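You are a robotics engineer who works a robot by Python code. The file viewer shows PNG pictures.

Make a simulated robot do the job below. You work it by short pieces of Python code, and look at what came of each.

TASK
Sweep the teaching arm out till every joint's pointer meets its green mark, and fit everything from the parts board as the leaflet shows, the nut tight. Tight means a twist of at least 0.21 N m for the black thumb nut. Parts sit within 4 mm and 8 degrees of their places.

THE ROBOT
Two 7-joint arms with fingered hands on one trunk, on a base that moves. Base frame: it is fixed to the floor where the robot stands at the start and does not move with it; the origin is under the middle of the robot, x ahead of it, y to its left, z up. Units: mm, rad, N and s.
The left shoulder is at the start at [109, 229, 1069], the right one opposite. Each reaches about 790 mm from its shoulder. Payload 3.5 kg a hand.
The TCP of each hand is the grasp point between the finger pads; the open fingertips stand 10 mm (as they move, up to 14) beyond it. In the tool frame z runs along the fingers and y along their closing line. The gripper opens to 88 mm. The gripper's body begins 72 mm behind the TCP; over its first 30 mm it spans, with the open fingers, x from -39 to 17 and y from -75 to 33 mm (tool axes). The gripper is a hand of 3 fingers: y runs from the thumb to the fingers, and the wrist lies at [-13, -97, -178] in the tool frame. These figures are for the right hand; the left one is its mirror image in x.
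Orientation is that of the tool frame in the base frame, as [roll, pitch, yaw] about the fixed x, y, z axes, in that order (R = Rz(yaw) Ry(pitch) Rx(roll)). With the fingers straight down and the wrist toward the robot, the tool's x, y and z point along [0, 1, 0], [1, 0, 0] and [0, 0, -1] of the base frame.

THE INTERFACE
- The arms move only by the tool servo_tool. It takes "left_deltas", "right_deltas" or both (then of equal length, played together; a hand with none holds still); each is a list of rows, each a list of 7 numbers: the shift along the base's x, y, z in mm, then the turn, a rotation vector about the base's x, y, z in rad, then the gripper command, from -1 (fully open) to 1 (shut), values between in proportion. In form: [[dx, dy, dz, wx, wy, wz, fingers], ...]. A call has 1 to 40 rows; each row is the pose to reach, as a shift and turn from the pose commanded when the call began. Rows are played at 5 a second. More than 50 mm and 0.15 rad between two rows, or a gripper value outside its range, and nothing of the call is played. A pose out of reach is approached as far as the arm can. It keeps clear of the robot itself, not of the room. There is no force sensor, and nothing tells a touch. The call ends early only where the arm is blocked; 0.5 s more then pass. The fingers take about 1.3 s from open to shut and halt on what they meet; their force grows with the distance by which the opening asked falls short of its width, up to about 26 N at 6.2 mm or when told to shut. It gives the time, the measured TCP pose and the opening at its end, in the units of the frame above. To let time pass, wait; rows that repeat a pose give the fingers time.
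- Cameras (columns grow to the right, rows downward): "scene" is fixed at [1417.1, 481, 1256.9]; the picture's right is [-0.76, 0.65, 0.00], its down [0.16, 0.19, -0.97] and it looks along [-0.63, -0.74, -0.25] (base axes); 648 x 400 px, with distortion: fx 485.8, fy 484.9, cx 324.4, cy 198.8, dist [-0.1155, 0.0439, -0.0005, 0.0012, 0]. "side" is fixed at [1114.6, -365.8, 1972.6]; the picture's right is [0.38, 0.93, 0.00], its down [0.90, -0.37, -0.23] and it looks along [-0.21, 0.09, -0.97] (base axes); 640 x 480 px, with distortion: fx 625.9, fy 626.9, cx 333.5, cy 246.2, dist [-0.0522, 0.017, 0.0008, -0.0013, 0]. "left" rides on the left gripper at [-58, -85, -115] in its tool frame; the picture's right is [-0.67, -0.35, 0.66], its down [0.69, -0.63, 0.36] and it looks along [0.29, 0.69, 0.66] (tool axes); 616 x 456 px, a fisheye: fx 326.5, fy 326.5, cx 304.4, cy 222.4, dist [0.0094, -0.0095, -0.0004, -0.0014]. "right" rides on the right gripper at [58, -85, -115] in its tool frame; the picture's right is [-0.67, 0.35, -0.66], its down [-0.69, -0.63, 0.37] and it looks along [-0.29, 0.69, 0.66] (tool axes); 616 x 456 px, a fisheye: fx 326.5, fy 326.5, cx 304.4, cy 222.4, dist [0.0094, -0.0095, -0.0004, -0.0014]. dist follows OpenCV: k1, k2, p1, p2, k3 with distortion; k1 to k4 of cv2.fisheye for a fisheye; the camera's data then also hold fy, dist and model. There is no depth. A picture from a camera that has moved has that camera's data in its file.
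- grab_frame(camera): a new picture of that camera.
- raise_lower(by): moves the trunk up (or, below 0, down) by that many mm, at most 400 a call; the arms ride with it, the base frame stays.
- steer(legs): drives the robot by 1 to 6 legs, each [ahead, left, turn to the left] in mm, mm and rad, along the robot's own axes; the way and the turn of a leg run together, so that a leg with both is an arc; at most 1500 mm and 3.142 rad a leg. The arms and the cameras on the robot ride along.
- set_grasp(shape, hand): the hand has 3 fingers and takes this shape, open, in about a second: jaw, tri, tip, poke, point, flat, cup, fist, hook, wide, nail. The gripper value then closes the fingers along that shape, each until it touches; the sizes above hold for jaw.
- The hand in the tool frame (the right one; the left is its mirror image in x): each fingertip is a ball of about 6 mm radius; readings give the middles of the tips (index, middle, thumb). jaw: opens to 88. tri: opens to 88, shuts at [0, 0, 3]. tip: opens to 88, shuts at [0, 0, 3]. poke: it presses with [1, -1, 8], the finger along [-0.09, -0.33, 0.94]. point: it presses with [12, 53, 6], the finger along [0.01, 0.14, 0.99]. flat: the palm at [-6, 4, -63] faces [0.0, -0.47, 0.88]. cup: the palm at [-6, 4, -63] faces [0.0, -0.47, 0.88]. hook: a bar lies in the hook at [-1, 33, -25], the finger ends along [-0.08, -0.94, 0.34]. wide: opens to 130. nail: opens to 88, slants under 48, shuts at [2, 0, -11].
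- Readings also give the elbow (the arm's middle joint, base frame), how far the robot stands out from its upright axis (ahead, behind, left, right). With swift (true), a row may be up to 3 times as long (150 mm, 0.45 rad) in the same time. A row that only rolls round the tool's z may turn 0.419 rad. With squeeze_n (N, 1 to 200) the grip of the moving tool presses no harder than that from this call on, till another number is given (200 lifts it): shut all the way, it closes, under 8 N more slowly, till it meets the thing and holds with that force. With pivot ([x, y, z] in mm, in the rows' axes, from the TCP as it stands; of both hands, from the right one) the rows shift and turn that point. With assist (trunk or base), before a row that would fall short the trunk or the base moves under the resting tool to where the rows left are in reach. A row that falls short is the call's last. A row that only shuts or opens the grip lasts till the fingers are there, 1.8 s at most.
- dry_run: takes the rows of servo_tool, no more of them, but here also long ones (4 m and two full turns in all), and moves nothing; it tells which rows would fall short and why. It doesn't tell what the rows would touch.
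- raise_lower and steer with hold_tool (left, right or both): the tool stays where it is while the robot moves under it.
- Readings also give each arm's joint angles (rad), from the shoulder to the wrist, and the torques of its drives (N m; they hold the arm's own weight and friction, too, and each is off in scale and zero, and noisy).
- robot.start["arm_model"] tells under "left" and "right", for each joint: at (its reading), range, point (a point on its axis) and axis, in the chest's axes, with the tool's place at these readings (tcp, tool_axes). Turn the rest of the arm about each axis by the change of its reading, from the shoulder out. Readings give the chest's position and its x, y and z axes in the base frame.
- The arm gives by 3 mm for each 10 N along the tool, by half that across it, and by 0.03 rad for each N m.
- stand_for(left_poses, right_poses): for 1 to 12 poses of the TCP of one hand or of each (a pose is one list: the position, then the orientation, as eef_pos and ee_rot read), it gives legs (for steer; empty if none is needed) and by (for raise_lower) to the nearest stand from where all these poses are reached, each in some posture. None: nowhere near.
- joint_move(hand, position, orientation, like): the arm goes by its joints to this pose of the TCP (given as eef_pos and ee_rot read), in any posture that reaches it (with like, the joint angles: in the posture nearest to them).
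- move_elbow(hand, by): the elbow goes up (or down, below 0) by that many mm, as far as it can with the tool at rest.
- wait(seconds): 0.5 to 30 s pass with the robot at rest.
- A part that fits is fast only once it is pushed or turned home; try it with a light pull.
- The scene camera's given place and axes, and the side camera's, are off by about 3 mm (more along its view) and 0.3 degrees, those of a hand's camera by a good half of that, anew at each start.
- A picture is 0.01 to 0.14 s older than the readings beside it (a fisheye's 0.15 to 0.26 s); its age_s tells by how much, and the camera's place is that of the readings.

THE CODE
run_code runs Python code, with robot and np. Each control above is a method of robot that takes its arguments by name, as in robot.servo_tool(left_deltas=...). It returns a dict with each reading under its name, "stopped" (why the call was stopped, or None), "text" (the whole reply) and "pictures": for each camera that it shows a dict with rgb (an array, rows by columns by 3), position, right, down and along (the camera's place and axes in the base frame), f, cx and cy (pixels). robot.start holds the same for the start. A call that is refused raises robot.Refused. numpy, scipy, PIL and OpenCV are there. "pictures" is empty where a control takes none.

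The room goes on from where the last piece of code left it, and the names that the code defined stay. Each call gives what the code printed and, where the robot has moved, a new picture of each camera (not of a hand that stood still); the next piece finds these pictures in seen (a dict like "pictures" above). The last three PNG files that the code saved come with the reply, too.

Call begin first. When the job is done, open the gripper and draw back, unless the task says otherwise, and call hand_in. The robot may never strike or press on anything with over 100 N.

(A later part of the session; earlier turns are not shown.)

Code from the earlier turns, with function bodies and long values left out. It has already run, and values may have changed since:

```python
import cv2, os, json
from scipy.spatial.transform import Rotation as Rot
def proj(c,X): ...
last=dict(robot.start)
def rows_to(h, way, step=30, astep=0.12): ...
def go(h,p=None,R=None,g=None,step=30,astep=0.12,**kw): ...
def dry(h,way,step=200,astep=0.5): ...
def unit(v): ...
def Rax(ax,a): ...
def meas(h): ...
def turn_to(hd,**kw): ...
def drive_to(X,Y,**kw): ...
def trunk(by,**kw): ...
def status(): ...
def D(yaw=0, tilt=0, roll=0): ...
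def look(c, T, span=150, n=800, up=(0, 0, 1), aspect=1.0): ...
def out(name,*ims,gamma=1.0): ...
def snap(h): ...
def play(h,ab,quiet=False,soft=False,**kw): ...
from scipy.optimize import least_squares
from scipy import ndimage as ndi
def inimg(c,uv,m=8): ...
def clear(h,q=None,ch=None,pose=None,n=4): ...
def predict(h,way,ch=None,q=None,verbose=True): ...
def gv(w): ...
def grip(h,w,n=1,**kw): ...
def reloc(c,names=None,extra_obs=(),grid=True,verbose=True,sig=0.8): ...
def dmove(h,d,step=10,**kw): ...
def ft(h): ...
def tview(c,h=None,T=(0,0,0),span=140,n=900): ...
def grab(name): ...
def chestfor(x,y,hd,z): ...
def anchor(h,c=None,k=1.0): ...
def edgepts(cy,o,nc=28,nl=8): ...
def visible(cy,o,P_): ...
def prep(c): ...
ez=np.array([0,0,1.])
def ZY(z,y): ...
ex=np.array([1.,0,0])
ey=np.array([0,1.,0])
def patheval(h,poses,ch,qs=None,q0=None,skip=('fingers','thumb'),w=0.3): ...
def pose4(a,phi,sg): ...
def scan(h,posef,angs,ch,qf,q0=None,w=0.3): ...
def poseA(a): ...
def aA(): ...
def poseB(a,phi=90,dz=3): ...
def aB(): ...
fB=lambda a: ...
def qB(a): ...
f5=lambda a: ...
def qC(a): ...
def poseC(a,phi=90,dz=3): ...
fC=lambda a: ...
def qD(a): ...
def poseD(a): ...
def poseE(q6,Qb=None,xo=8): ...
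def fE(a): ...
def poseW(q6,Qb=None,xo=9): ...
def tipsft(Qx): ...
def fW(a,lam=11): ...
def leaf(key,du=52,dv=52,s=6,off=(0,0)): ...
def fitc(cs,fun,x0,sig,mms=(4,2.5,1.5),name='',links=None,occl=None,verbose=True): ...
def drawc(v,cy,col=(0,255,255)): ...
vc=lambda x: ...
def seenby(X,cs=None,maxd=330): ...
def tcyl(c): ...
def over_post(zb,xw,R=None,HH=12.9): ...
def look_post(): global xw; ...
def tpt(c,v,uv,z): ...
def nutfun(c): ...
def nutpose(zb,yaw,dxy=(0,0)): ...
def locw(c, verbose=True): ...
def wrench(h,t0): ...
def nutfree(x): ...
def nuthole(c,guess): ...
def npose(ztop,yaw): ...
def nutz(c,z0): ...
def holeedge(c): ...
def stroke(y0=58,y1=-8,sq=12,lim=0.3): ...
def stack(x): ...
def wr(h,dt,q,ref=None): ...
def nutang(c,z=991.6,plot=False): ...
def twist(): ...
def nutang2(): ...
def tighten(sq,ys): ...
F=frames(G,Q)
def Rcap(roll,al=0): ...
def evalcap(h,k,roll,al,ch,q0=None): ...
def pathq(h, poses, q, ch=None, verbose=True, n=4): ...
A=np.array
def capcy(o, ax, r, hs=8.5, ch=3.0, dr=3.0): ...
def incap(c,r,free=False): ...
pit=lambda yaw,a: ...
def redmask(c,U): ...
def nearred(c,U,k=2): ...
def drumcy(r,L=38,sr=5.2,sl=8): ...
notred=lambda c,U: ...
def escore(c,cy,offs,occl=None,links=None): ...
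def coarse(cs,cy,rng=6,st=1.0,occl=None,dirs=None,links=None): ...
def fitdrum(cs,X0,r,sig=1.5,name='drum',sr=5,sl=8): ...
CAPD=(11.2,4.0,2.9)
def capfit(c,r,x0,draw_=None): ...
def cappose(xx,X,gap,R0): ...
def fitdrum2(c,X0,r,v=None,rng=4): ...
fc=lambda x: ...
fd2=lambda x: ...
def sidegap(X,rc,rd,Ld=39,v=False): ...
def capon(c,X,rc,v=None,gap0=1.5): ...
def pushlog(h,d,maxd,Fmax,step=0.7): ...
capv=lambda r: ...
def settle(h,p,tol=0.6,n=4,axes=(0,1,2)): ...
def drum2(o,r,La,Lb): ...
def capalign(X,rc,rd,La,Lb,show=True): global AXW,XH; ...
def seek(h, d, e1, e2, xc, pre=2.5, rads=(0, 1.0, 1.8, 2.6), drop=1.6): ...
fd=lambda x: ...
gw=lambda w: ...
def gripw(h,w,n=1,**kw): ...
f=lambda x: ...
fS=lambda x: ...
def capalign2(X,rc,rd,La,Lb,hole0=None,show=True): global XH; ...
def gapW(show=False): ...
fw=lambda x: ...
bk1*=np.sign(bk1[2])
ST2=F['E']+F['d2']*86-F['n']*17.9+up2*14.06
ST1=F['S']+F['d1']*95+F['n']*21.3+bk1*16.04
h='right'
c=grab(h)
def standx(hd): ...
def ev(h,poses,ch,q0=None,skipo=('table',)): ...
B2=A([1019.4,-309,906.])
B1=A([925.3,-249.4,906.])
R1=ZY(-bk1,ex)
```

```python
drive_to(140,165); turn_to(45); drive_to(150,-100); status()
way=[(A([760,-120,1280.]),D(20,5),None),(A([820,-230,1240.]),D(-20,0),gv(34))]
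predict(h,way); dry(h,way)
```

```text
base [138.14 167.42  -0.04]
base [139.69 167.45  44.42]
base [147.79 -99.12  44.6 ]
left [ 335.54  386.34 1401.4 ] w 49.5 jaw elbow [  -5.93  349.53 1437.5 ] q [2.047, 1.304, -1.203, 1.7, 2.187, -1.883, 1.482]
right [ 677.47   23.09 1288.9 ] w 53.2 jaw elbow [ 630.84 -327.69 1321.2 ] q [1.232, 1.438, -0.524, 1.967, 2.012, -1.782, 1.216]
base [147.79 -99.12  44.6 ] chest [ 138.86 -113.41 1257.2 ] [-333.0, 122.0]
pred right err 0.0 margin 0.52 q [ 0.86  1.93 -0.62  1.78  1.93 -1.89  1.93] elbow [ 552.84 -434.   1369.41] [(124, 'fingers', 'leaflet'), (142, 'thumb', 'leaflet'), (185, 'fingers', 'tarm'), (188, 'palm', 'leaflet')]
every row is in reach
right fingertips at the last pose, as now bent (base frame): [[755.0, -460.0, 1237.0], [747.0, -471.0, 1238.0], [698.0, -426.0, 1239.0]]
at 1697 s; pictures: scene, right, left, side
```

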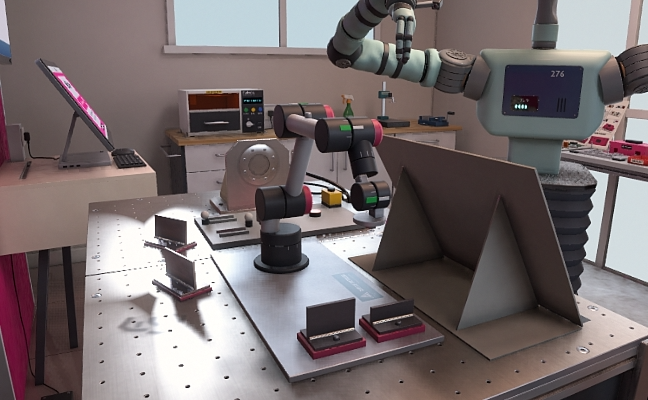

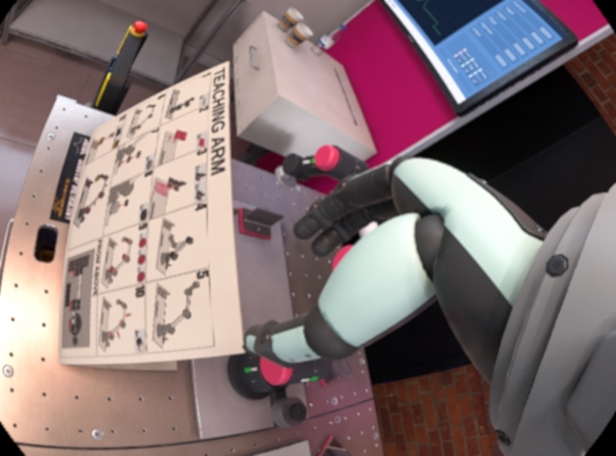

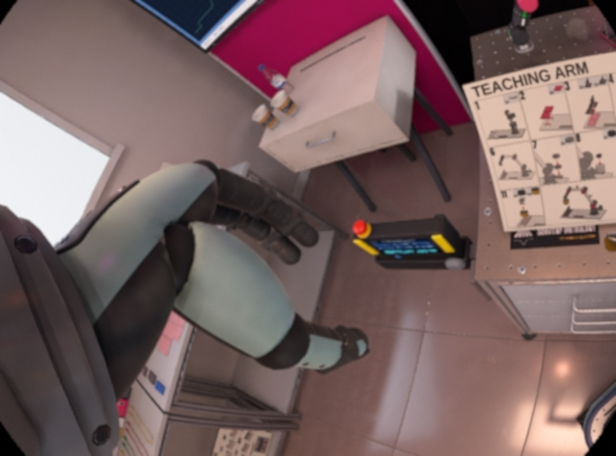

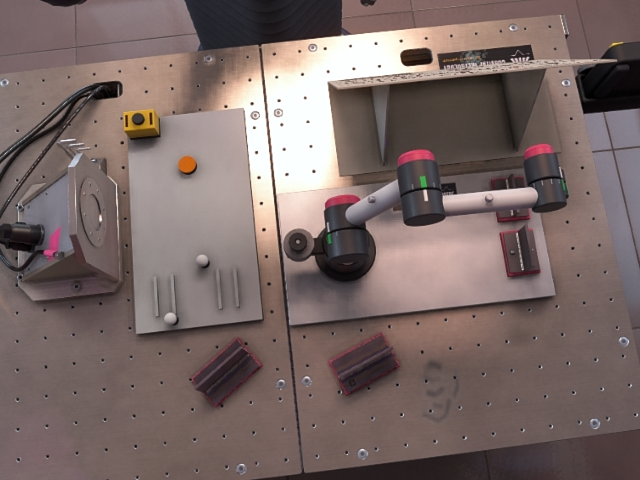

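```python
play(h,rows_to(h,way,25,0.1)); trunk(-185); status(); print(clear(h))
go(h,A([900,-230,990.]),D(-20),step=20); cB=[reloc(snap(h),names=[])]; print(clear(h))
go(h,A([960,-270,965.]),D(-45),step=20); cB.append(reloc(snap(h),names=[])); print(clear(h))
way=[(A([1012,-303,965.]),D(-55),None)]; predict(h,way); dry(h,way+[(B2,D(-55),None)])
out('a',*[look(cc,B+ez*8,70,470) for cc in cB for B in (B1,B2)],gamma=0.6)
```

```text
right at [ 818.28 -228.27 1240.2 ] err [-1.72  1.73  0.2 ] rerr [ 0.02 -0.11 -0.19] w 33.4 t 1700.8
chest [ 181.81  -68.54 1064.4 ] [-148.0, 307.0]
left [ 333.59  388.07 1218.  ] w 49.5 jaw elbow [   6.77  387.46 1239.6 ] q [2.353, 1.445, -1.173, 1.861, 2.363, -2.061, 1.662]
right [ 817.63 -229.28 1055.3 ] w 33.4 jaw elbow [ 487.98 -371.9  1287.6 ] q [0.724, 2.557, -0.689, 1.943, 2.108, -1.22, 1.616]
base [147.83 -98.9   44.71] chest [ 181.81  -68.54 1064.4 ] [-148.0, 307.0]
[(123, 'cam', 'leaflet'), (141, 'fingers', 'fixture'), (143, 'palm', 'fixture'), (154, 'upper', 'table')]
right at [ 901.46 -229.02  990.5 ] err [1.46 0.98 0.5 ] rerr [-0.23  0.05  0.04] w 33.4 t 1705.5
reloc n 4 [ 0.6  -0.43  0.29] [-0.   -0.01 -0.04] rms 0.10332543102826289 tcp [ 902.1  -229.99  990.47] tcp-cmd [2.1  0.01 0.47]
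[(96, 'fingers', 'table'), (101, 'thumb', 'table'), (117, 'fore', 'fixture'), (122, 'thumb', 'tarm')]
right at [ 962.93 -269.64  966.7 ] err [2.93 0.36 1.7 ] rerr [ 0.15  0.06 -0.12] w 33.4 t 1707.3
reloc n 8 [ 0.15  0.04 -0.96] [ 0.09 -0.01 -0.02] rms 0.34156978075067446 tcp [ 962.93 -269.79  966.16] tcp-cmd [2.93 0.21 1.16]
[(55, 'fore', 'fixture'), (68, 'upper', 'fixture'), (73, 'fingers', 'table'), (78, 'thumb', 'table')]
pred right err 0.0 margin 0.75 q [ 1.1   1.48 -0.46  0.79  1.37 -1.97  1.85] elbow [ 673.74 -296.57 1078.57] [(51, 'fore', 'fixture'), (56, 'upper', 'fixture'), (67, 'fingers', 'table'), (72, 'thumb', 'table')]
every row is in reach
right fingertips at the last pose, as now bent (base frame): [[910.0, -597.0, 903.0], [897.0, -601.0, 902.0], [890.0, -555.0, 904.0]]
at 1708 s; pictures: scene, right, left, side, a.png
```

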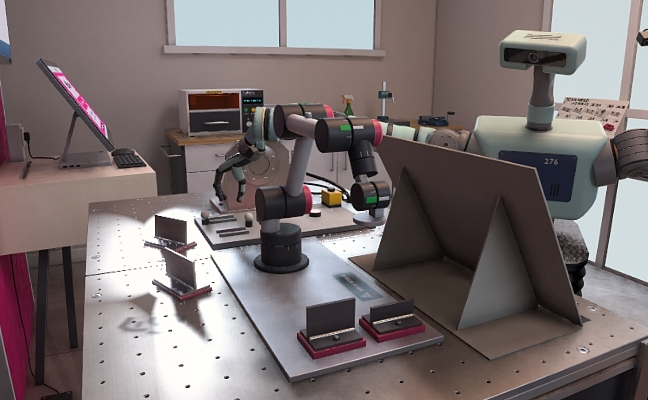

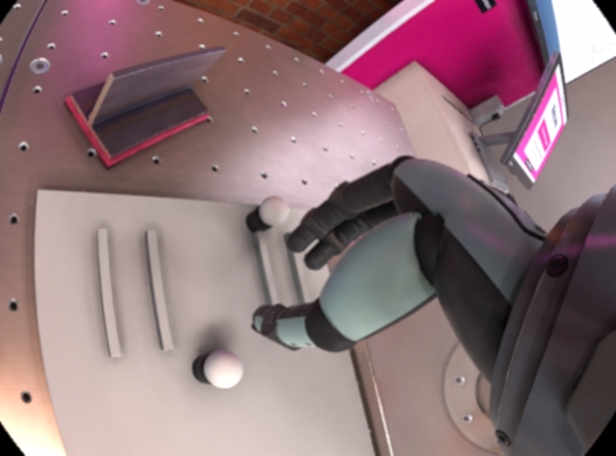

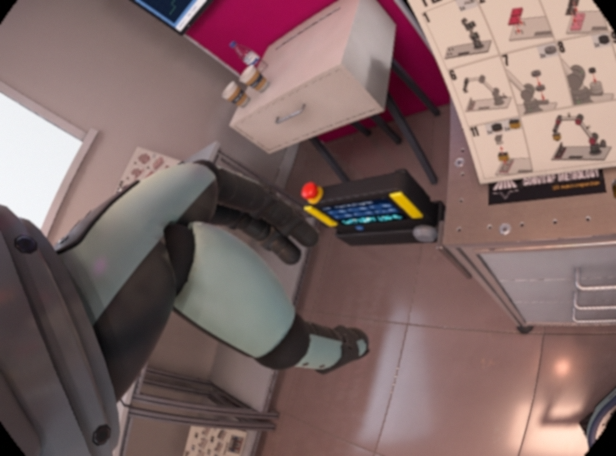

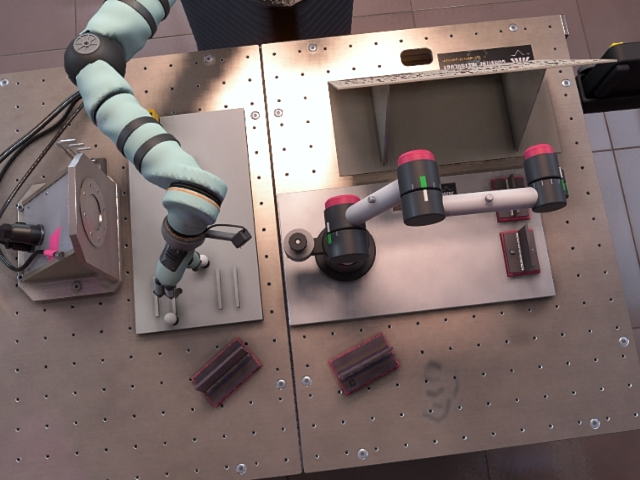

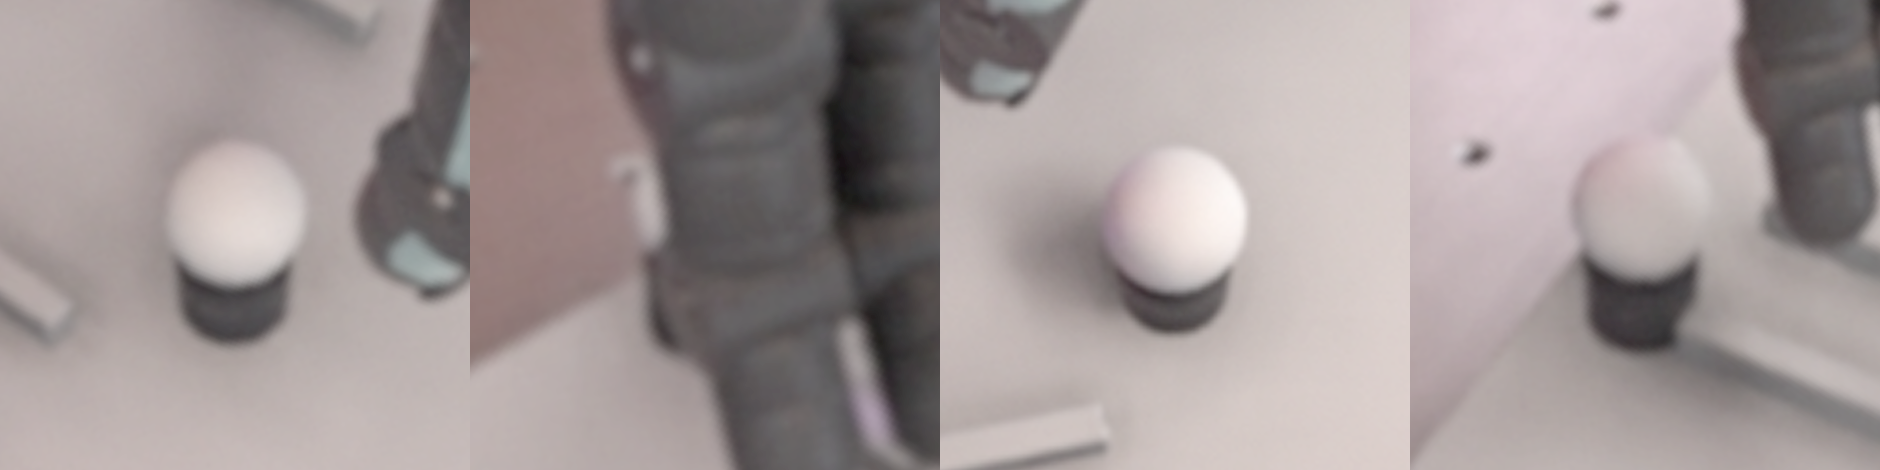

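```python
def fedges(c,P_,T_,mm,thr=0.02):
    o=c['position']; uv=proj(c,P_); m=inimg(c,uv,8)
    t=proj(c,P_+T_*0.5)-uv; tl=np.linalg.norm(t,axis=1); m&=tl>1e-3; nr=np.c_[-t[:,1],t[:,0]]/np.maximum(tl,1e-6)[:,None]
    Rpx=np.clip(mm*c['f']/np.linalg.norm(P_-o,axis=1),1.5,12); ss=np.linspace(-1,1,25)
    im=prep(c); smp=lambda U:np.stack([ndi.map_coordinates(im[...,k],[U[...,1],U[...,0]],order=1,mode='nearest') for k in range(3)],-1)
    U=uv[:,None]+(ss[None]*Rpx[:,None])[...,None]*nr[:,None]; tt=t/np.maximum(tl,1e-6)[:,None]; gsum=0
    for dt in (-1,0,1): gsum=gsum+smp(U+0.5*nr[:,None]+dt*tt[:,None])-smp(U-0.5*nr[:,None]+dt*tt[:,None])
    gm=np.linalg.norm(gsum/3,axis=-1); j=(gm*(1-0.35*ss**2)).argmax(1); st=gm[np.arange(len(j)),j]
    m&=(j>0)&(j<24)&(st>thr); idx=np.nonzero(m)[0]
    return idx,U[idx,j[idx]],nr[idx],np.clip(st[idx]/0.08,0,1)
def fitp(cs,pf,x0,sig,mms=(3,2,1.2),name='',occl=None,verbose=True):
    # pf(x,cam position) -> points, tangents, visible mask (same count for all x)
    x=np.array(x0,float); x0=x.copy(); sig=np.array(sig,float)*np.ones(len(x))
    for mm in mms:
        E_=[]
        for c in cs:
            P_,T_,m=pf(x,c['position']); idx,U,nr,w=fedges(c,P_,T_,mm); k=m[idx]
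            if occl is not None and len(idx): k&=occl(c,U)
            E_.append((idx[k],U[k],nr[k],w[k]))
        def f(v):
            return np.concatenate([((proj(c,pf(v,c['position'])[0][idx])-U)*nr).sum(1)*w/0.5 for c,(idx,U,nr,w) in zip(cs,E_) if len(idx)]+[(v-x0)/sig])
        s=least_squares(f,x,loss='cauchy',max_nfev=25); x=s.x
    if verbose: print(name,x.round(2),'n',[len(e[0]) for e in E_],'med px',round(float(np.median(np.abs(s.fun)))*0.5,2))
    return x
def drawp(v,pf,x,col=(0,255,255)):
    P_,T_,m=pf(x,v['position']); v['rgb']=np.ascontiguousarray(v['rgb'])
    for uv in proj(v,P_[m]):
        if abs(uv).max()<5000: cv2.circle(v['rgb'],(int(round(uv[0])),int(round(uv[1]))),1,col,-1)
    return v
def pscore(c,pf,x,offs):
    P_,T_,m=pf(x,c['position']); P_,T_=P_[m],T_[m]; uv=proj(c,P_); t=proj(c,P_+T_*0.5)-uv; nr=np.c_[-t[:,1],t[:,0]]; nr/=np.maximum(np.linalg.norm(nr,axis=1),1e-6)[:,None]
    im=prep(c); U=proj(c,(P_[None]+offs[:,None]).reshape(-1,3)).reshape(len(offs),-1,2)
    smp=lambda U:np.stack([ndi.map_coordinates(im[...,k],[U[...,1],U[...,0]],order=1,mode='nearest') for k in range(3)],-1)
    return np.minimum(np.linalg.norm(smp(U+0.6*nr)-smp(U-0.6*nr),axis=-1),0.08).mean(1)
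def pcoarse(cs,pf,x,dirs,rng=5,st=0.75):
    g=np.arange(-rng,rng+.01,st); offs=np.stack(np.meshgrid(*[g]*len(dirs)),-1).reshape(-1,len(dirs))@A(dirs)
    return offs[sum(pscore(c,pf,x,offs) for c in cs).argmax()]
BD=[8.2,10.2,23.4]
def ballpts(o,ax,cam,dims=None):
    rs,rb,hc=BD if dims is None else dims; C=o+ax*hc
    P1,T1,I=edgepts([(o,o+ax*14,rs)],cam,36,8); keep=np.r_[0:36,72:88]; P1,T1=P1[keep],T1[keep]
    m1=visible([(o,o+ax*14,rs)],cam,P1); d=P1-cam; d/=np.linalg.norm(d,axis=1)[:,None]; m1&=np.linalg.norm(np.cross(C-cam,d),axis=1)>rb+0.7
    dv=C-cam; L=np.linalg.norm(dv); dv/=L; e1=unit(np.cross(dv,ax)); e2=np.cross(dv,e1); t=np.linspace(0,2*np.pi,40,endpoint=False); s=rb/L
    P2=C-dv*rb*s+rb*np.sqrt(1-s*s)*(np.cos(t)[:,None]*e1+np.sin(t)[:,None]*e2); T2=-np.sin(t)[:,None]*e1+np.cos(t)[:,None]*e2
    return np.vstack([P1,P2]),np.vstack([T1,T2]),np.r_[m1,np.ones(40,bool)]
pfb=lambda x,cam:ballpts(A(x[:3]),ez,cam,x[3:6] if len(x)>3 else None)
xb1=fitp(cB,pfb,[925.3,-249.4,896.3,*BD],[2,2,.5,1,1,2],name='ball1')
xb2=fitp(cB[1:],pfb,[1019.4,-309,896.3,*xb1[3:]],[3,3,.1,.1,.1,.1],name='ball2')
out('a',drawp(look(cB[0],B1+ez*8,60,600),pfb,xb1),drawp(look(cB[1],B1+ez*8,60,600),pfb,xb1),drawp(look(cB[1],B2+ez*8,60,600),pfb,xb2),gamma=0.6)
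```

```text
ball1 [ 925.42 -249.27  896.82    8.61   10.36   22.39] n [73, 65] med px 0.16
ball2 [1020.31 -309.4   896.3     8.5    10.4    22.41] n [69] med px 0.15
at 1708 s; pictures: a.png
```

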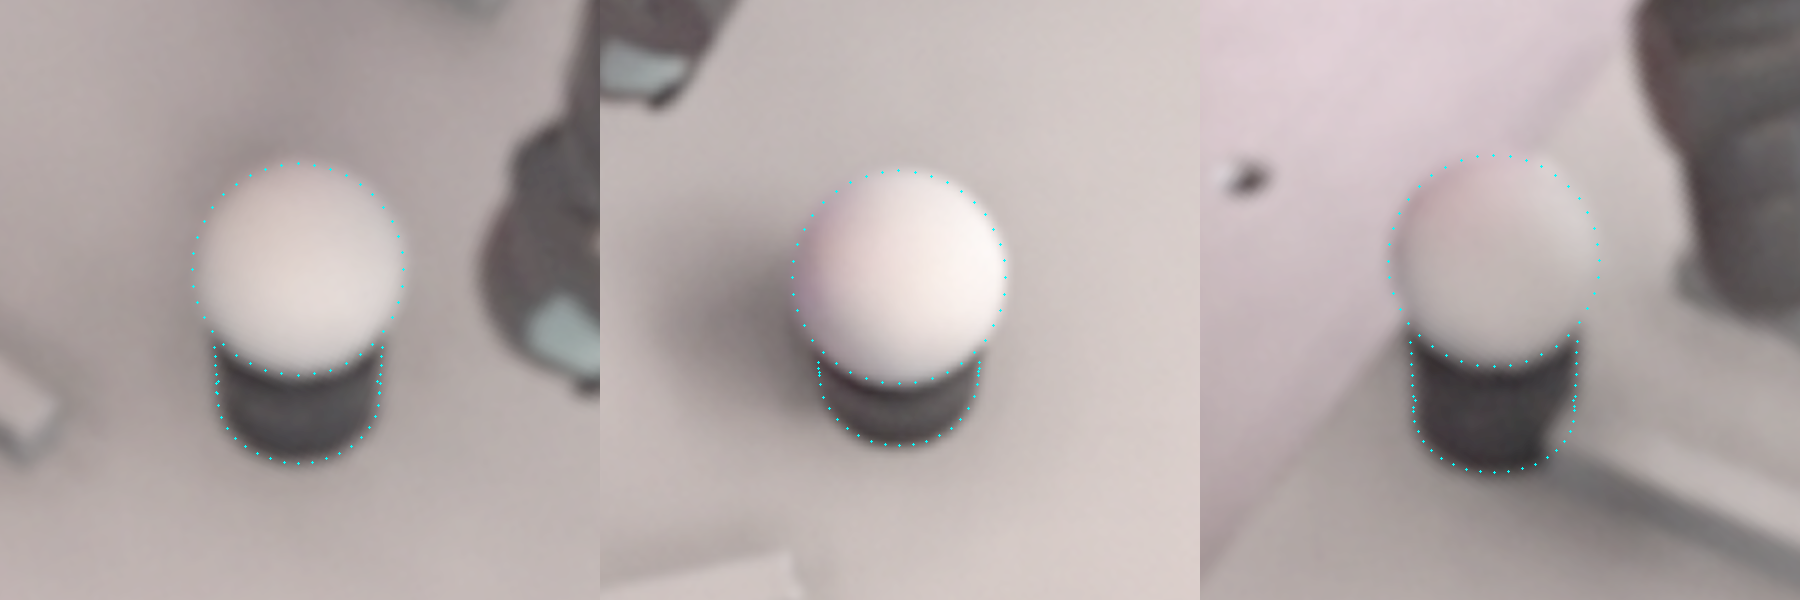

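```python
BD=[8.55,10.35,22.6]
Rg=D(-25)
go(h,A([925.4,-249.3,955.])+2*Rg[:,0],Rg,gv(34),step=15)
c=reloc(snap(h),names=[]); anchor(h,c)
xb=fitp([c],pfb,[925.4,-249.3,896.5],[2,2,.1],name='ball1')
tg=A([xb[0],xb[1],907.])+2*Rg[:,0]+0.8*Rg[:,1]
go(h,tg+ez*22,Rg,step=8); go(h,tg,step=6); settle(h,tg)
c=snap(h); xb=fitp([c],pfb,xb,[2,2,.1],name='ball1'); print('in tool',c['tool'][1].T@(xb-c['tool'][0])); ft(h)
out('a',drawp(tview(c,T=(0,0,0),span=80,n=800),pfb,xb),look(grab('scene'),B2+ez*8,80,800),gamma=0.7)
```

```text
right at [ 927.64 -247.56  955.6 ] err [ 1.39 -0.07  0.6 ] rerr [-0.12  0.02  0.05] w 33.4 t 1709.7
reloc n 5 [ 0.54 -0.37  0.21] [ 0.01 -0.   -0.03] rms 0.06764109599824329 tcp [ 927.96 -247.28  956.86] tcp-cmd [1.72 0.21 1.86]
ball1 [ 925.36 -249.35  896.48] n [67] med px 0.18
right at [ 925.7  -246.97  927.7 ] err [-1.23  0.91 -1.3 ] rerr [-0.12  0.02  0.05] w 33.4 t 1711.4
right at [ 927.01 -248.26  905.9 ] err [ 0.07 -0.38 -1.1 ] rerr [-0.12  0.02  0.05] w 33.4 t 1712.8
settled [ 925.8  -247.67  906.8 ] cmd [ 926.34 -247.73  908.54]
ball1 [ 925.17 -249.12  896.48] n [67] med px 0.23
in tool [-1.17 -0.51 10.91]
right tips [[5.1, 23.6, 3.0], [-8.7, 23.1, 4.8], [0.3, -22.3, 1.3]] w 33.4 tq [4.87, 13.01, 5.19, -2.06, -0.26, -0.05, -0.05]
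at 1715 s; pictures: scene, right, side, a.png
```

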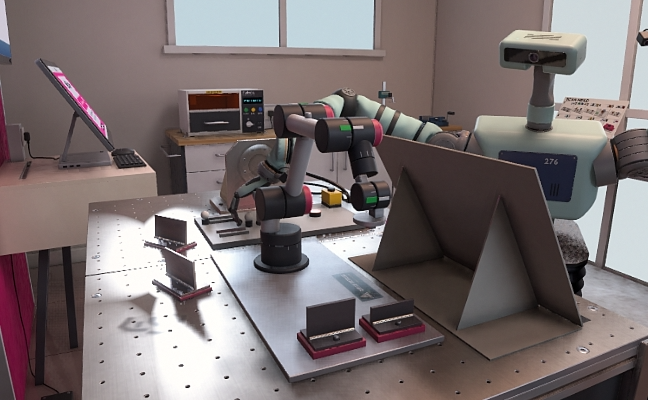

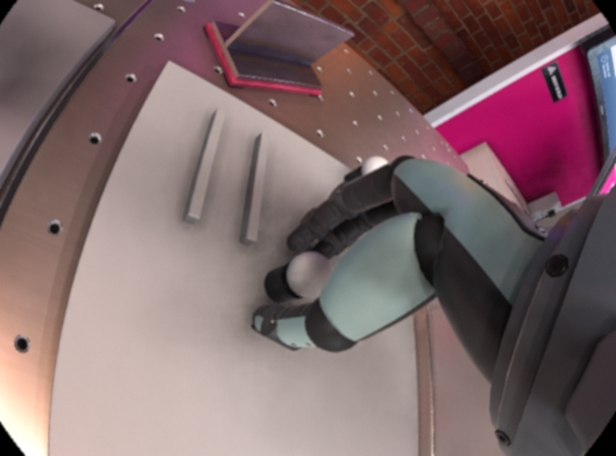

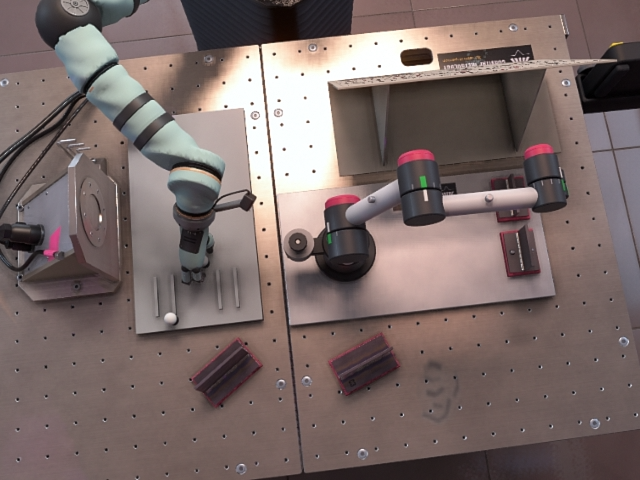

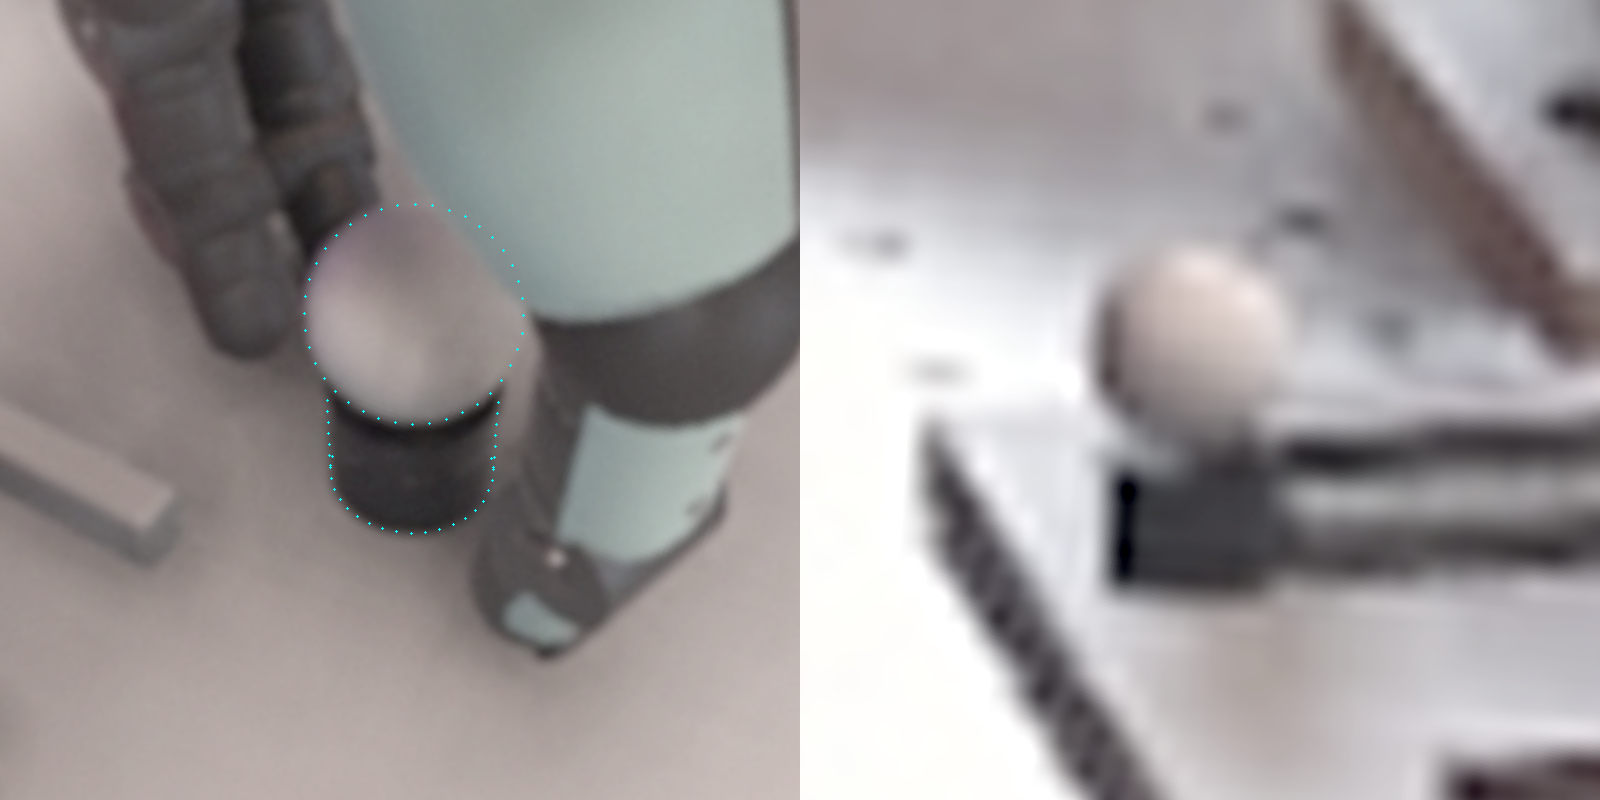

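```python
dmove(h,-ez*1.3+0.6*Rg[:,0],quiet=True); print(meas(h)[0])
grip(h,0,2,squeeze_n=7); ft(h)
def inball(c):
    p,R=c['tool']; return lambda x,cam:ballpts(p+R@x[:3],R@unit(A([x[3],x[4],-1.])),cam)
def ballfit(c,x0,v=None,sz=0.2):
    x=fitp([c],inball(c),x0,[1.5,1.5,sz,.1,.1],mms=(2,1.5,1),name='ball in hand')
    if v is not None: drawp(v,inball(c),x)
    return x
cb=snap(h); v0=tview(cb,span=60,n=700); XB=ballfit(cb,[-2,-1,cb['tool'][0][2]-896.5,0,0],v0)
dmove(h,[0,0,24],step=6); dmove(h,[-20,20,50],step=15)
c=snap(h); ft(h); v=tview(c,span=60,n=700); XB=ballfit(c,XB,v)
out('a',v0,v,gamma=0.6)
```

```text
[ 925.65 -247.5   906.6 ]
right at [ 925.65 -247.5   906.5 ] err [-0.94 -0.32 -0.74] rerr [-0.12  0.02  0.05] w 8.5 t 1717.8
right tips [[4.6, 9.9, 3.3], [-9.2, 8.7, 3.5], [0.5, -13.9, 3.3]] w 8.5 tq [5.28, 12.68, 5.44, -2.1, -0.3, -0.05, -0.01]
ball in hand [-0.84 -1.83 10.06 -0.02  0.04] n [54] med px 0.21
right at [ 926.42 -246.55  929.2 ] err [-0.17  0.63 -2.04] rerr [-0.12  0.02  0.05] w 9.8 t 1719.4
right at [ 906.02 -227.51  978.7 ] err [-0.57 -0.33 -2.54] rerr [-0.12  0.02  0.05] w 10.2 t 1720.8
right tips [[6.2, 8.4, 2.7], [-9.2, 8.7, 3.5], [1.0, -13.2, 1.5]] w 10.2 tq [5.09, 11.72, 5.27, -2.79, -0.24, 0.0, -0.05]
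ball in hand [-0.93 -1.   10.03 -0.04  0.06] n [57] med px 0.25
at 1721 s; pictures: scene, right, side, a.png
```

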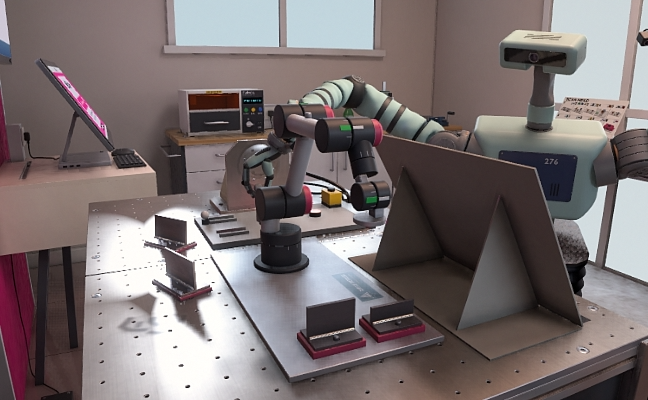

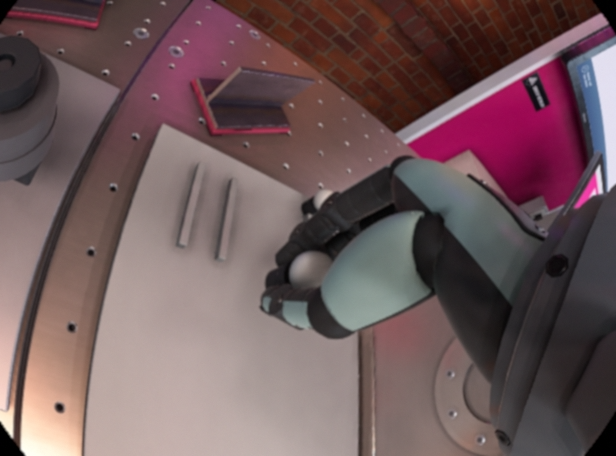

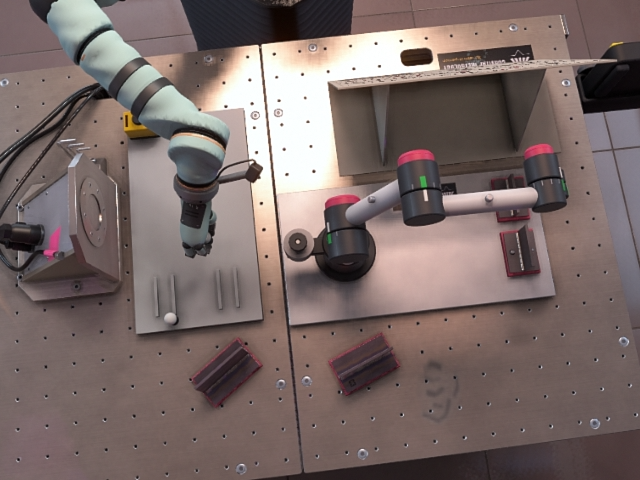

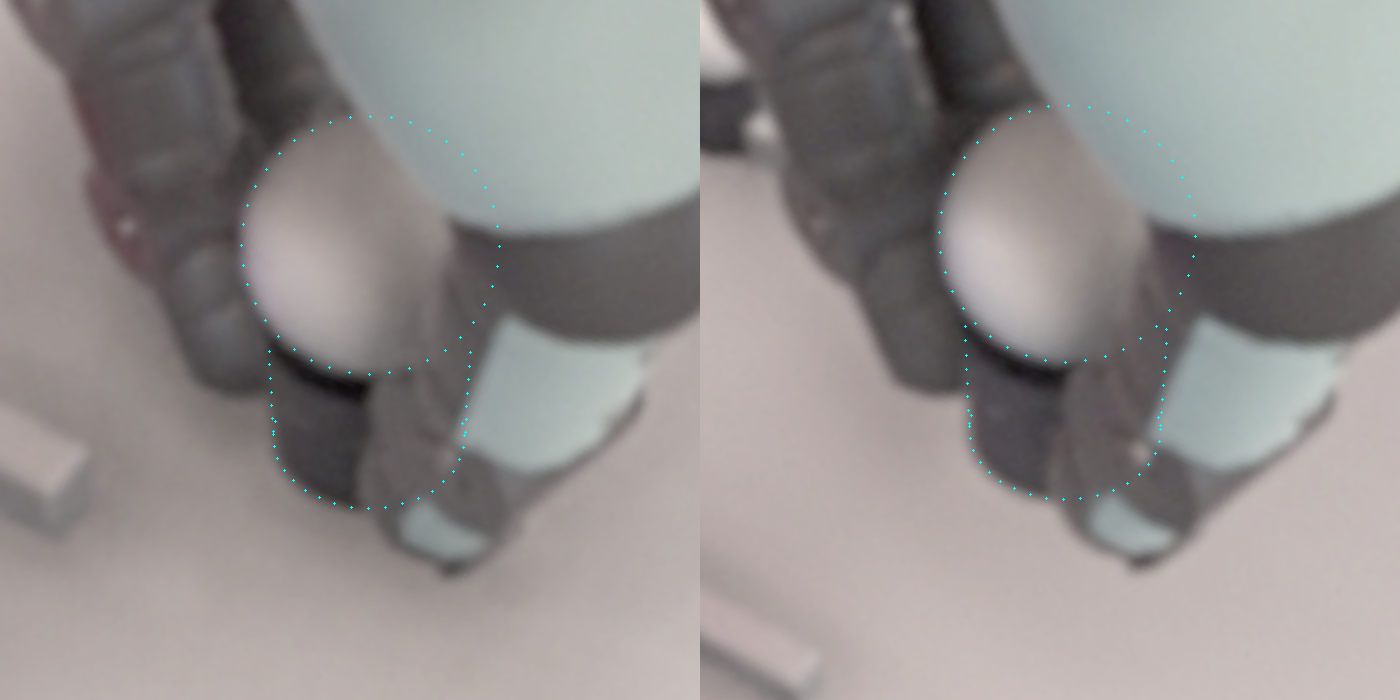

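```python
R1=ZY(-bk1,-F['n'])
way=[(A([880,-170,1080.]),D(-10,0,25),None),(ST1+bk1*110+F['d1']*10,R1,None)]
predict(h,way+[(ST1+bk1*10,R1,None)]); dry(h,way+[(ST1+bk1*10,R1,None)])
play(h,rows_to(h,way,20,0.1)); print(last[h+'_joint angles'],clear(h))
go(h,ST1+bk1*60+ex*25,R1,step=15); c1=snap(h)
go(h,ST1+bk1*45+ex*35-F['d1']*25,R1,step=15); c2=snap(h); print(clear(h))
sd=grab('side')
out('a',*[look(cc,ST1+bk1*4,70,620) for cc in (c1,c2,sd)],gamma=0.8)
```

```text
pred right err 0.0 margin 0.23 q [ 1.09  1.8  -0.64  1.61  1.77 -0.69  1.66] elbow [ 635.12 -353.9  1139.19] [(-4, 'fingers', 'tarm'), (1, 'thumb', 'tarm'), (61, 'palm', 'tarm'), (87, 'upper', 'fixture')]
every row is in reach
right fingertips at the last pose, as now bent (base frame): [[893.0, -222.0, 1115.0], [890.0, -229.0, 1102.0], [870.0, -219.0, 1112.0]]
right at [ 910.15  -55.4  1169.6 ] err [ 0.57  0.53 -3.1 ] rerr [ 0.34  0.07 -0.04] w 10.3 t 1725.3
[1.112, 2.054, -0.709, 1.534, 2.327, -0.714, 1.243] [(97, 'fingers', 'tarm'), (103, 'thumb', 'tarm'), (122, 'fore', 'fixture'), (145, 'upper', 'fixture')]
right at [ 934.58  -17.77 1137.2 ] err [-0.06  0.19 -1.46] rerr [0.22 0.1  0.12] w 10.2 t 1726.7
right at [ 945.05  -18.02 1108.9 ] err [ 0.41 -0.25 -0.6 ] rerr [ 0.22  0.16 -0.01] w 10.2 t 1728.2
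[(40, 'thumb', 'tarm'), (45, 'fingers', 'tarm'), (85, 'fore', 'fixture'), (95, 'upper', 'fixture')]
at 1729 s; pictures: scene, right, side, a.png
```

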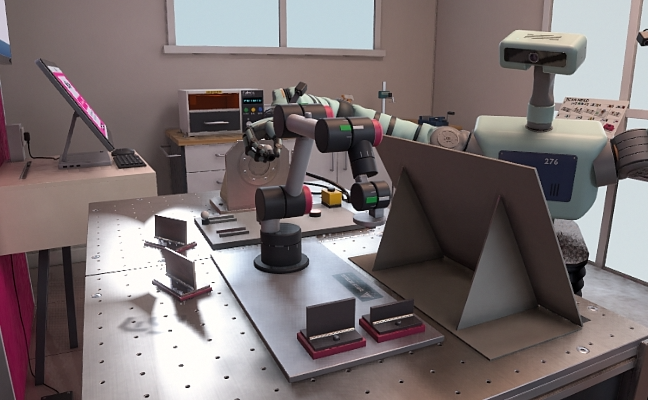

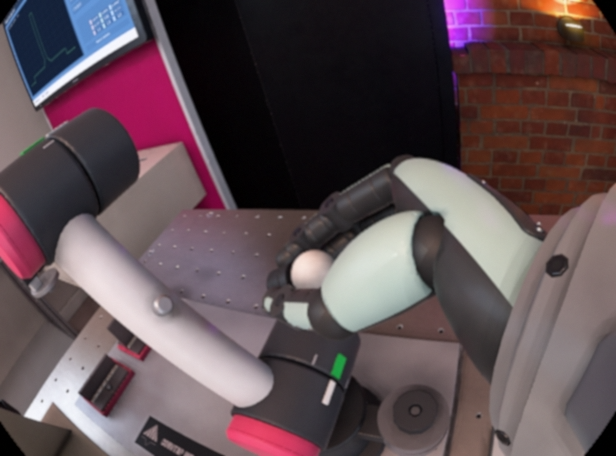

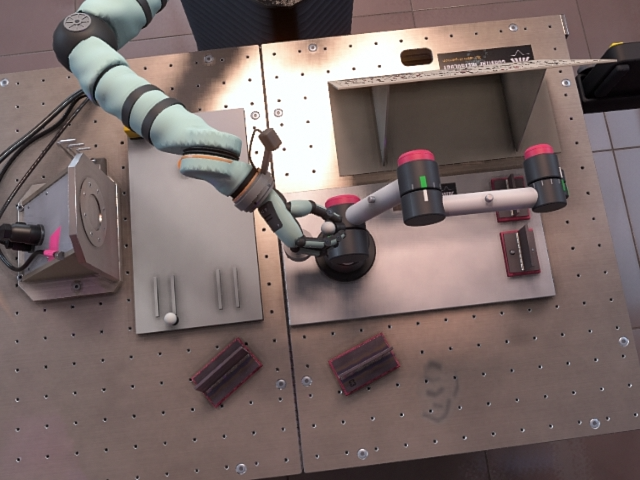

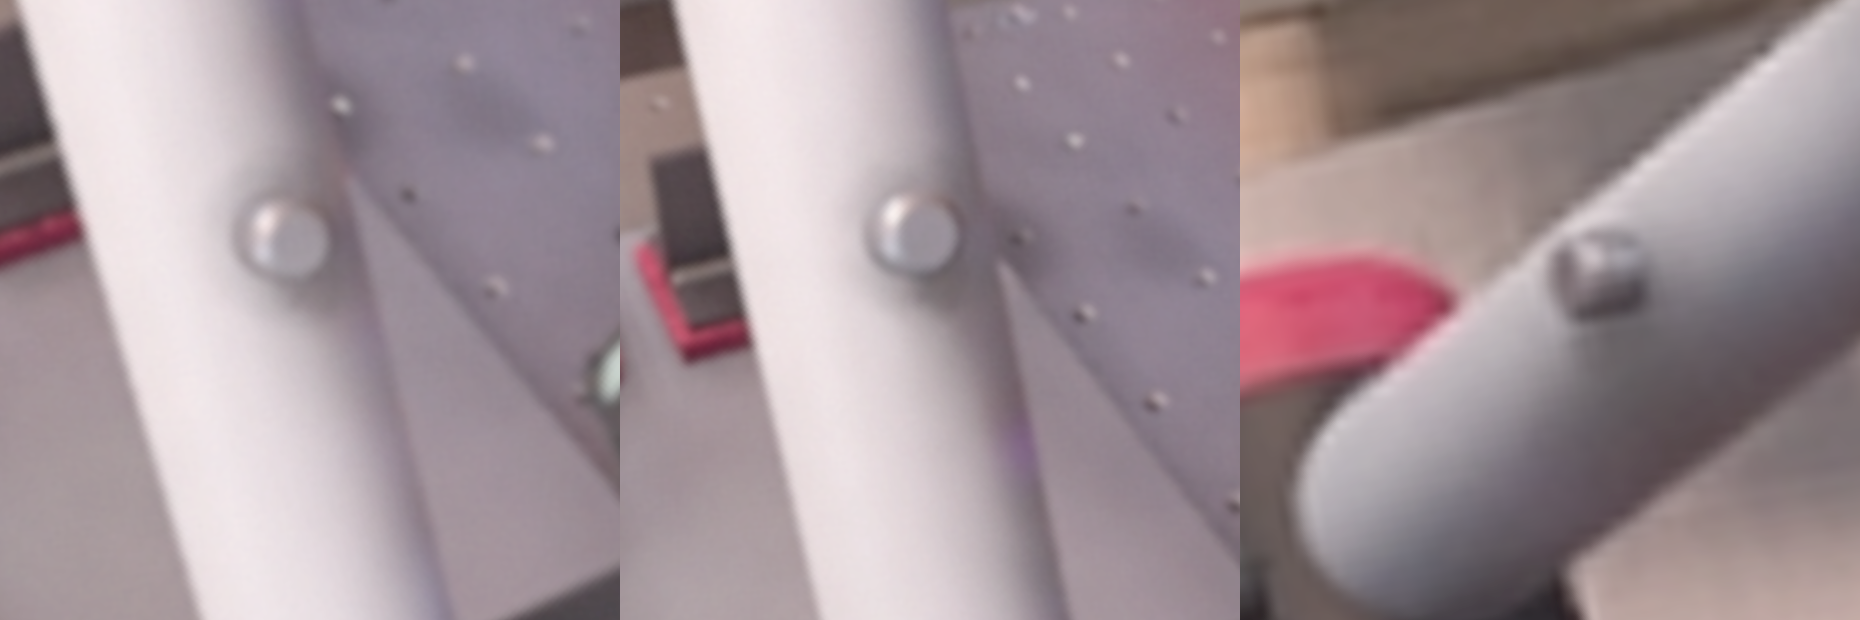

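```python
STa=ST1+F['d1']*9
go(h,STa+bk1*42,R1,step=12); c3=snap(h)
go(h,STa+bk1*30+F['d1']*30-ex*10,R1,step=12); c4=snap(h); print(clear(h))
def studpts(o,ax,cam,r=5.0,L=8.5):
    cy=[(o+ax*0.5,o+ax*(L-0.7),r)]; P_,T_,I=edgepts(cy,cam,24,5); m=visible(cy,cam,P_)
    far=((P_-o-ax*((P_-o)@ax)[:,None])@(cam-o))<0; top_=np.zeros(len(P_),bool); top_[24:48]=True
    return P_,T_,m&(~top_|far)
def tubepts(o,d,cam,r,L=35):
    cy=[(o-d*L,o+d*L,r)]; P_,T_,I=edgepts(cy,cam,4,14); return P_[8:],T_[8:],np.ones(28,bool)
def pfs(ax,d,r):
    def pf(x,cam):
        a=studpts(A(x[:3]),ax,cam); b=tubepts(A(x[:3])-ax*r,d,cam,r); return tuple(np.concatenate([u,v]) for u,v in zip(a,b))
    return pf
pf1=pfs(bk1,F['d1'],16.0); cs=[c1,c2,c3,c4]
o=pcoarse(cs,pf1,STa,[ex,F['d1'],bk1],3,1.0); print(o)
xs1=fitp(cs,pf1,STa+o,2,mms=(2,1.5,1),name='stud1')
vs=[drawp(look(cc,xs1+bk1*4,50,380),pf1,xs1) for cc in cs+[sd]]; out('a',*vs,gamma=0.9)
for cc in cs+[sd]: x=fitp([cc],pf1,xs1,1,mms=(2,1.5,1),verbose=False); print((x-xs1).round(1))
```

```text
right at [ 910.4     2.17 1135.7 ] err [ 0.73  0.06 -1.55] rerr [ 0.17  0.13 -0.06] w 9.4 t 1730.1
right at [ 899.79   27.01 1154.2 ] err [ 0.09 -0.69 -2.77] rerr [ 0.17  0.13 -0.06] w 9.4 t 1731.6
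[(17, 'fingers', 'tarm'), (28, 'thumb', 'tarm'), (82, 'palm', 'tarm'), (92, 'upper', 'fixture')]
[ 0.    2.07 -2.39]
stud1 [ 910.18   41.18 1112.64] n [62, 55, 57, 37] med px 0.42
[-0.8 -1.2  0. ]
[-0.3 -2.5  2.1]
[-0.6 -0.4  1.3]
[ 2.5  2.8 -2. ]
[-2.  -1.3  0.1]
at 1732 s; pictures: scene, right, side, a.png
```

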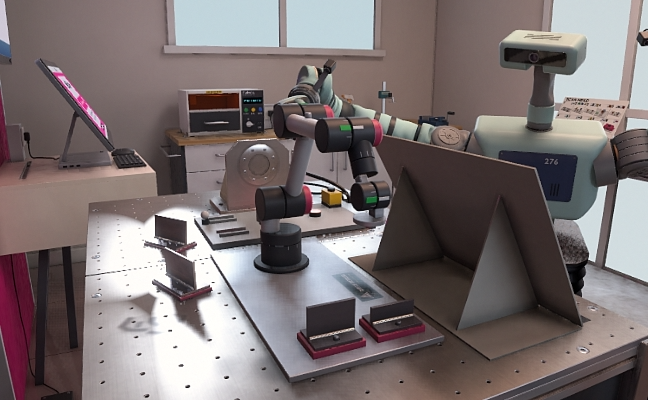

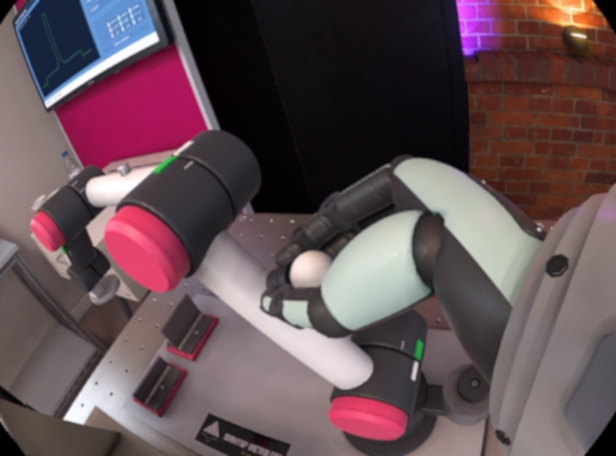

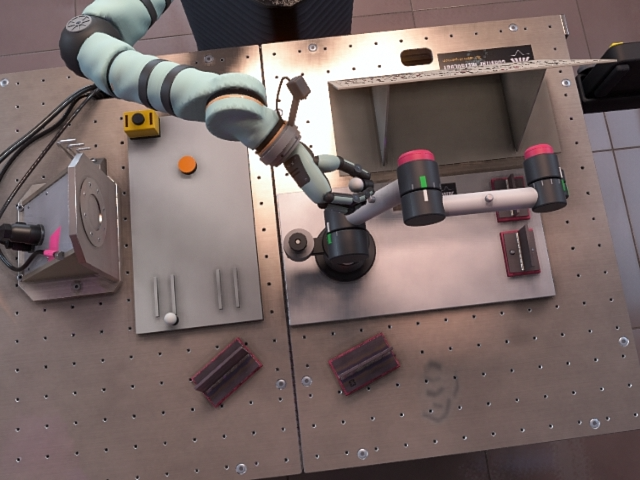

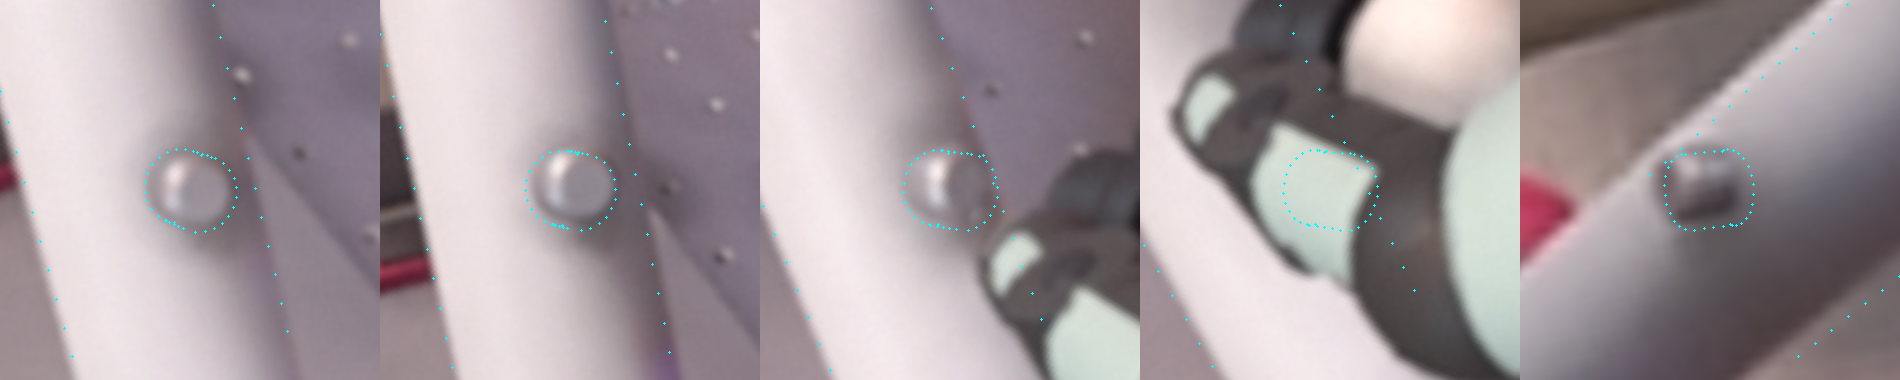

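```python
HM=np.zeros((456,616),np.uint8); cv2.fillPoly(HM,[A([(256,300),(264,266),(296,218),(341,174),(400,150),(455,163),(545,228),(616,184),(616,456),(488,456),(484,382),(433,302),(403,322),(340,346),(286,332)],np.int32)],1)
def nohand(c,U,hh=None):
    u=np.clip(np.round(U[:,0]).astype(int),0,615); v=np.clip(np.round(U[:,1]).astype(int),0,455)
    if (hh or c.get('hand',h))=='left': u=615-u
    return HM[v,u]==0
def armcy():
    n=F['n']; S_,E_,W_=F['S'],F['E'],F['W']
    cy=[(S_+n*40,S_+n*1,31.6),(S_-n*1,S_-n*40,31.6),(E_+n*39.8,E_+n*1,27.7),(E_-n*1,E_-n*34.7,27.7),(W_+n*34.7,W_+n*1,22.3),(W_-n*1,W_-n*34,22.3),
        (S_+n*21.3,E_+n*21.3,16.0),(E_-n*17.9,W_-n*17.9,14.05)]
    for o,r in ((S_+n*40.3,28.6),(E_+n*39.8,23.7),(W_+n*34.7,18.8)): cy+=capcy(o,-n,r,*CAPD)
    return cy
def relarm(c,v=None,x0=None,srot=0.003,verbose=True):
    cy=armcy(); o=c['position']; P_,T_,I=edgepts(cy,o,40,14); m=visible(cy,o,P_); p0=c['tool'][0]
    pf=lambda x,cam:((P_-p0)@Rot.from_rotvec(x[3:]).as_matrix().T+p0+x[:3],T_,m)
    x=np.zeros(6)
    x[:3]=pcoarse([c],pf,x,[ex,ey,ez],4.5,1.5) if x0 is None else x0
    x=fitp([c],pf,x,[2,2,2,srot,srot,srot],mms=(2.5,1.5,1.2),name='arm shift',occl=nohand,verbose=verbose)
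    if v is not None: drawp(v,pf,x)
    Rm=Rot.from_rotvec(x[3:]).as_matrix(); inv=lambda X:(X-x[:3]-p0)@Rm+p0
    d=dict(c); d['position']=inv(c['position'])
    for k in ('right','down','along'): d[k]=Rm.T@A(c[k])
    d['tool']=(inv(p0),Rm.T@c['tool'][1]); return d
cr=[]; vs=[]
for cc in (c1,c2,c3,c4):
    v=look(cc,STa,300,900); cr.append(relarm(cc,v)); vs.append(v)
out('b',vs[2],vs[3],gamma=0.7)
pfa=lambda x,cam:studpts(ST1+F['d1']*x[0]+ex*x[1],bk1,cam,x[2],x[3])
for cc in cr[:3]: fitp([cc],pfa,[9,0,5,8.5],[2,1,.2,.3],mms=(1.5,1.2,1),name='s,dx,r,L')
xa=fitp(cr[:3],pfa,[9,0,5,8.5],[2,1,.3,1],mms=(1.5,1.2,1),name='all')
out('a',*[drawp(look(cc,STa+bk1*4,40,470),pfa,xa) for cc in cr[:3]+[sd]],gamma=1.1)
```

```text
arm shift [-2.76 -2.12  0.    0.   -0.01 -0.  ] n [571] med px 0.35
arm shift [-1.71 -1.43 -1.51  0.01 -0.02 -0.01] n [381] med px 0.42
arm shift [-3.1  -0.41  0.37  0.   -0.01 -0.01] n [733] med px 0.32
arm shift [-2.39 -0.6   0.17  0.   -0.01 -0.  ] n [838] med px 0.3
s,dx,r,L [9.9  0.26 4.22 8.33] n [35] med px 0.24
s,dx,r,L [8.86 0.92 5.25 8.43] n [28] med px 0.4
s,dx,r,L [ 9.51 -0.06  4.06 10.75] n [33] med px 0.13
all [10.14  0.33  4.23  8.49] n [36, 33, 33] med px 0.33
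at 1732 s; pictures: b.png, a.png
```

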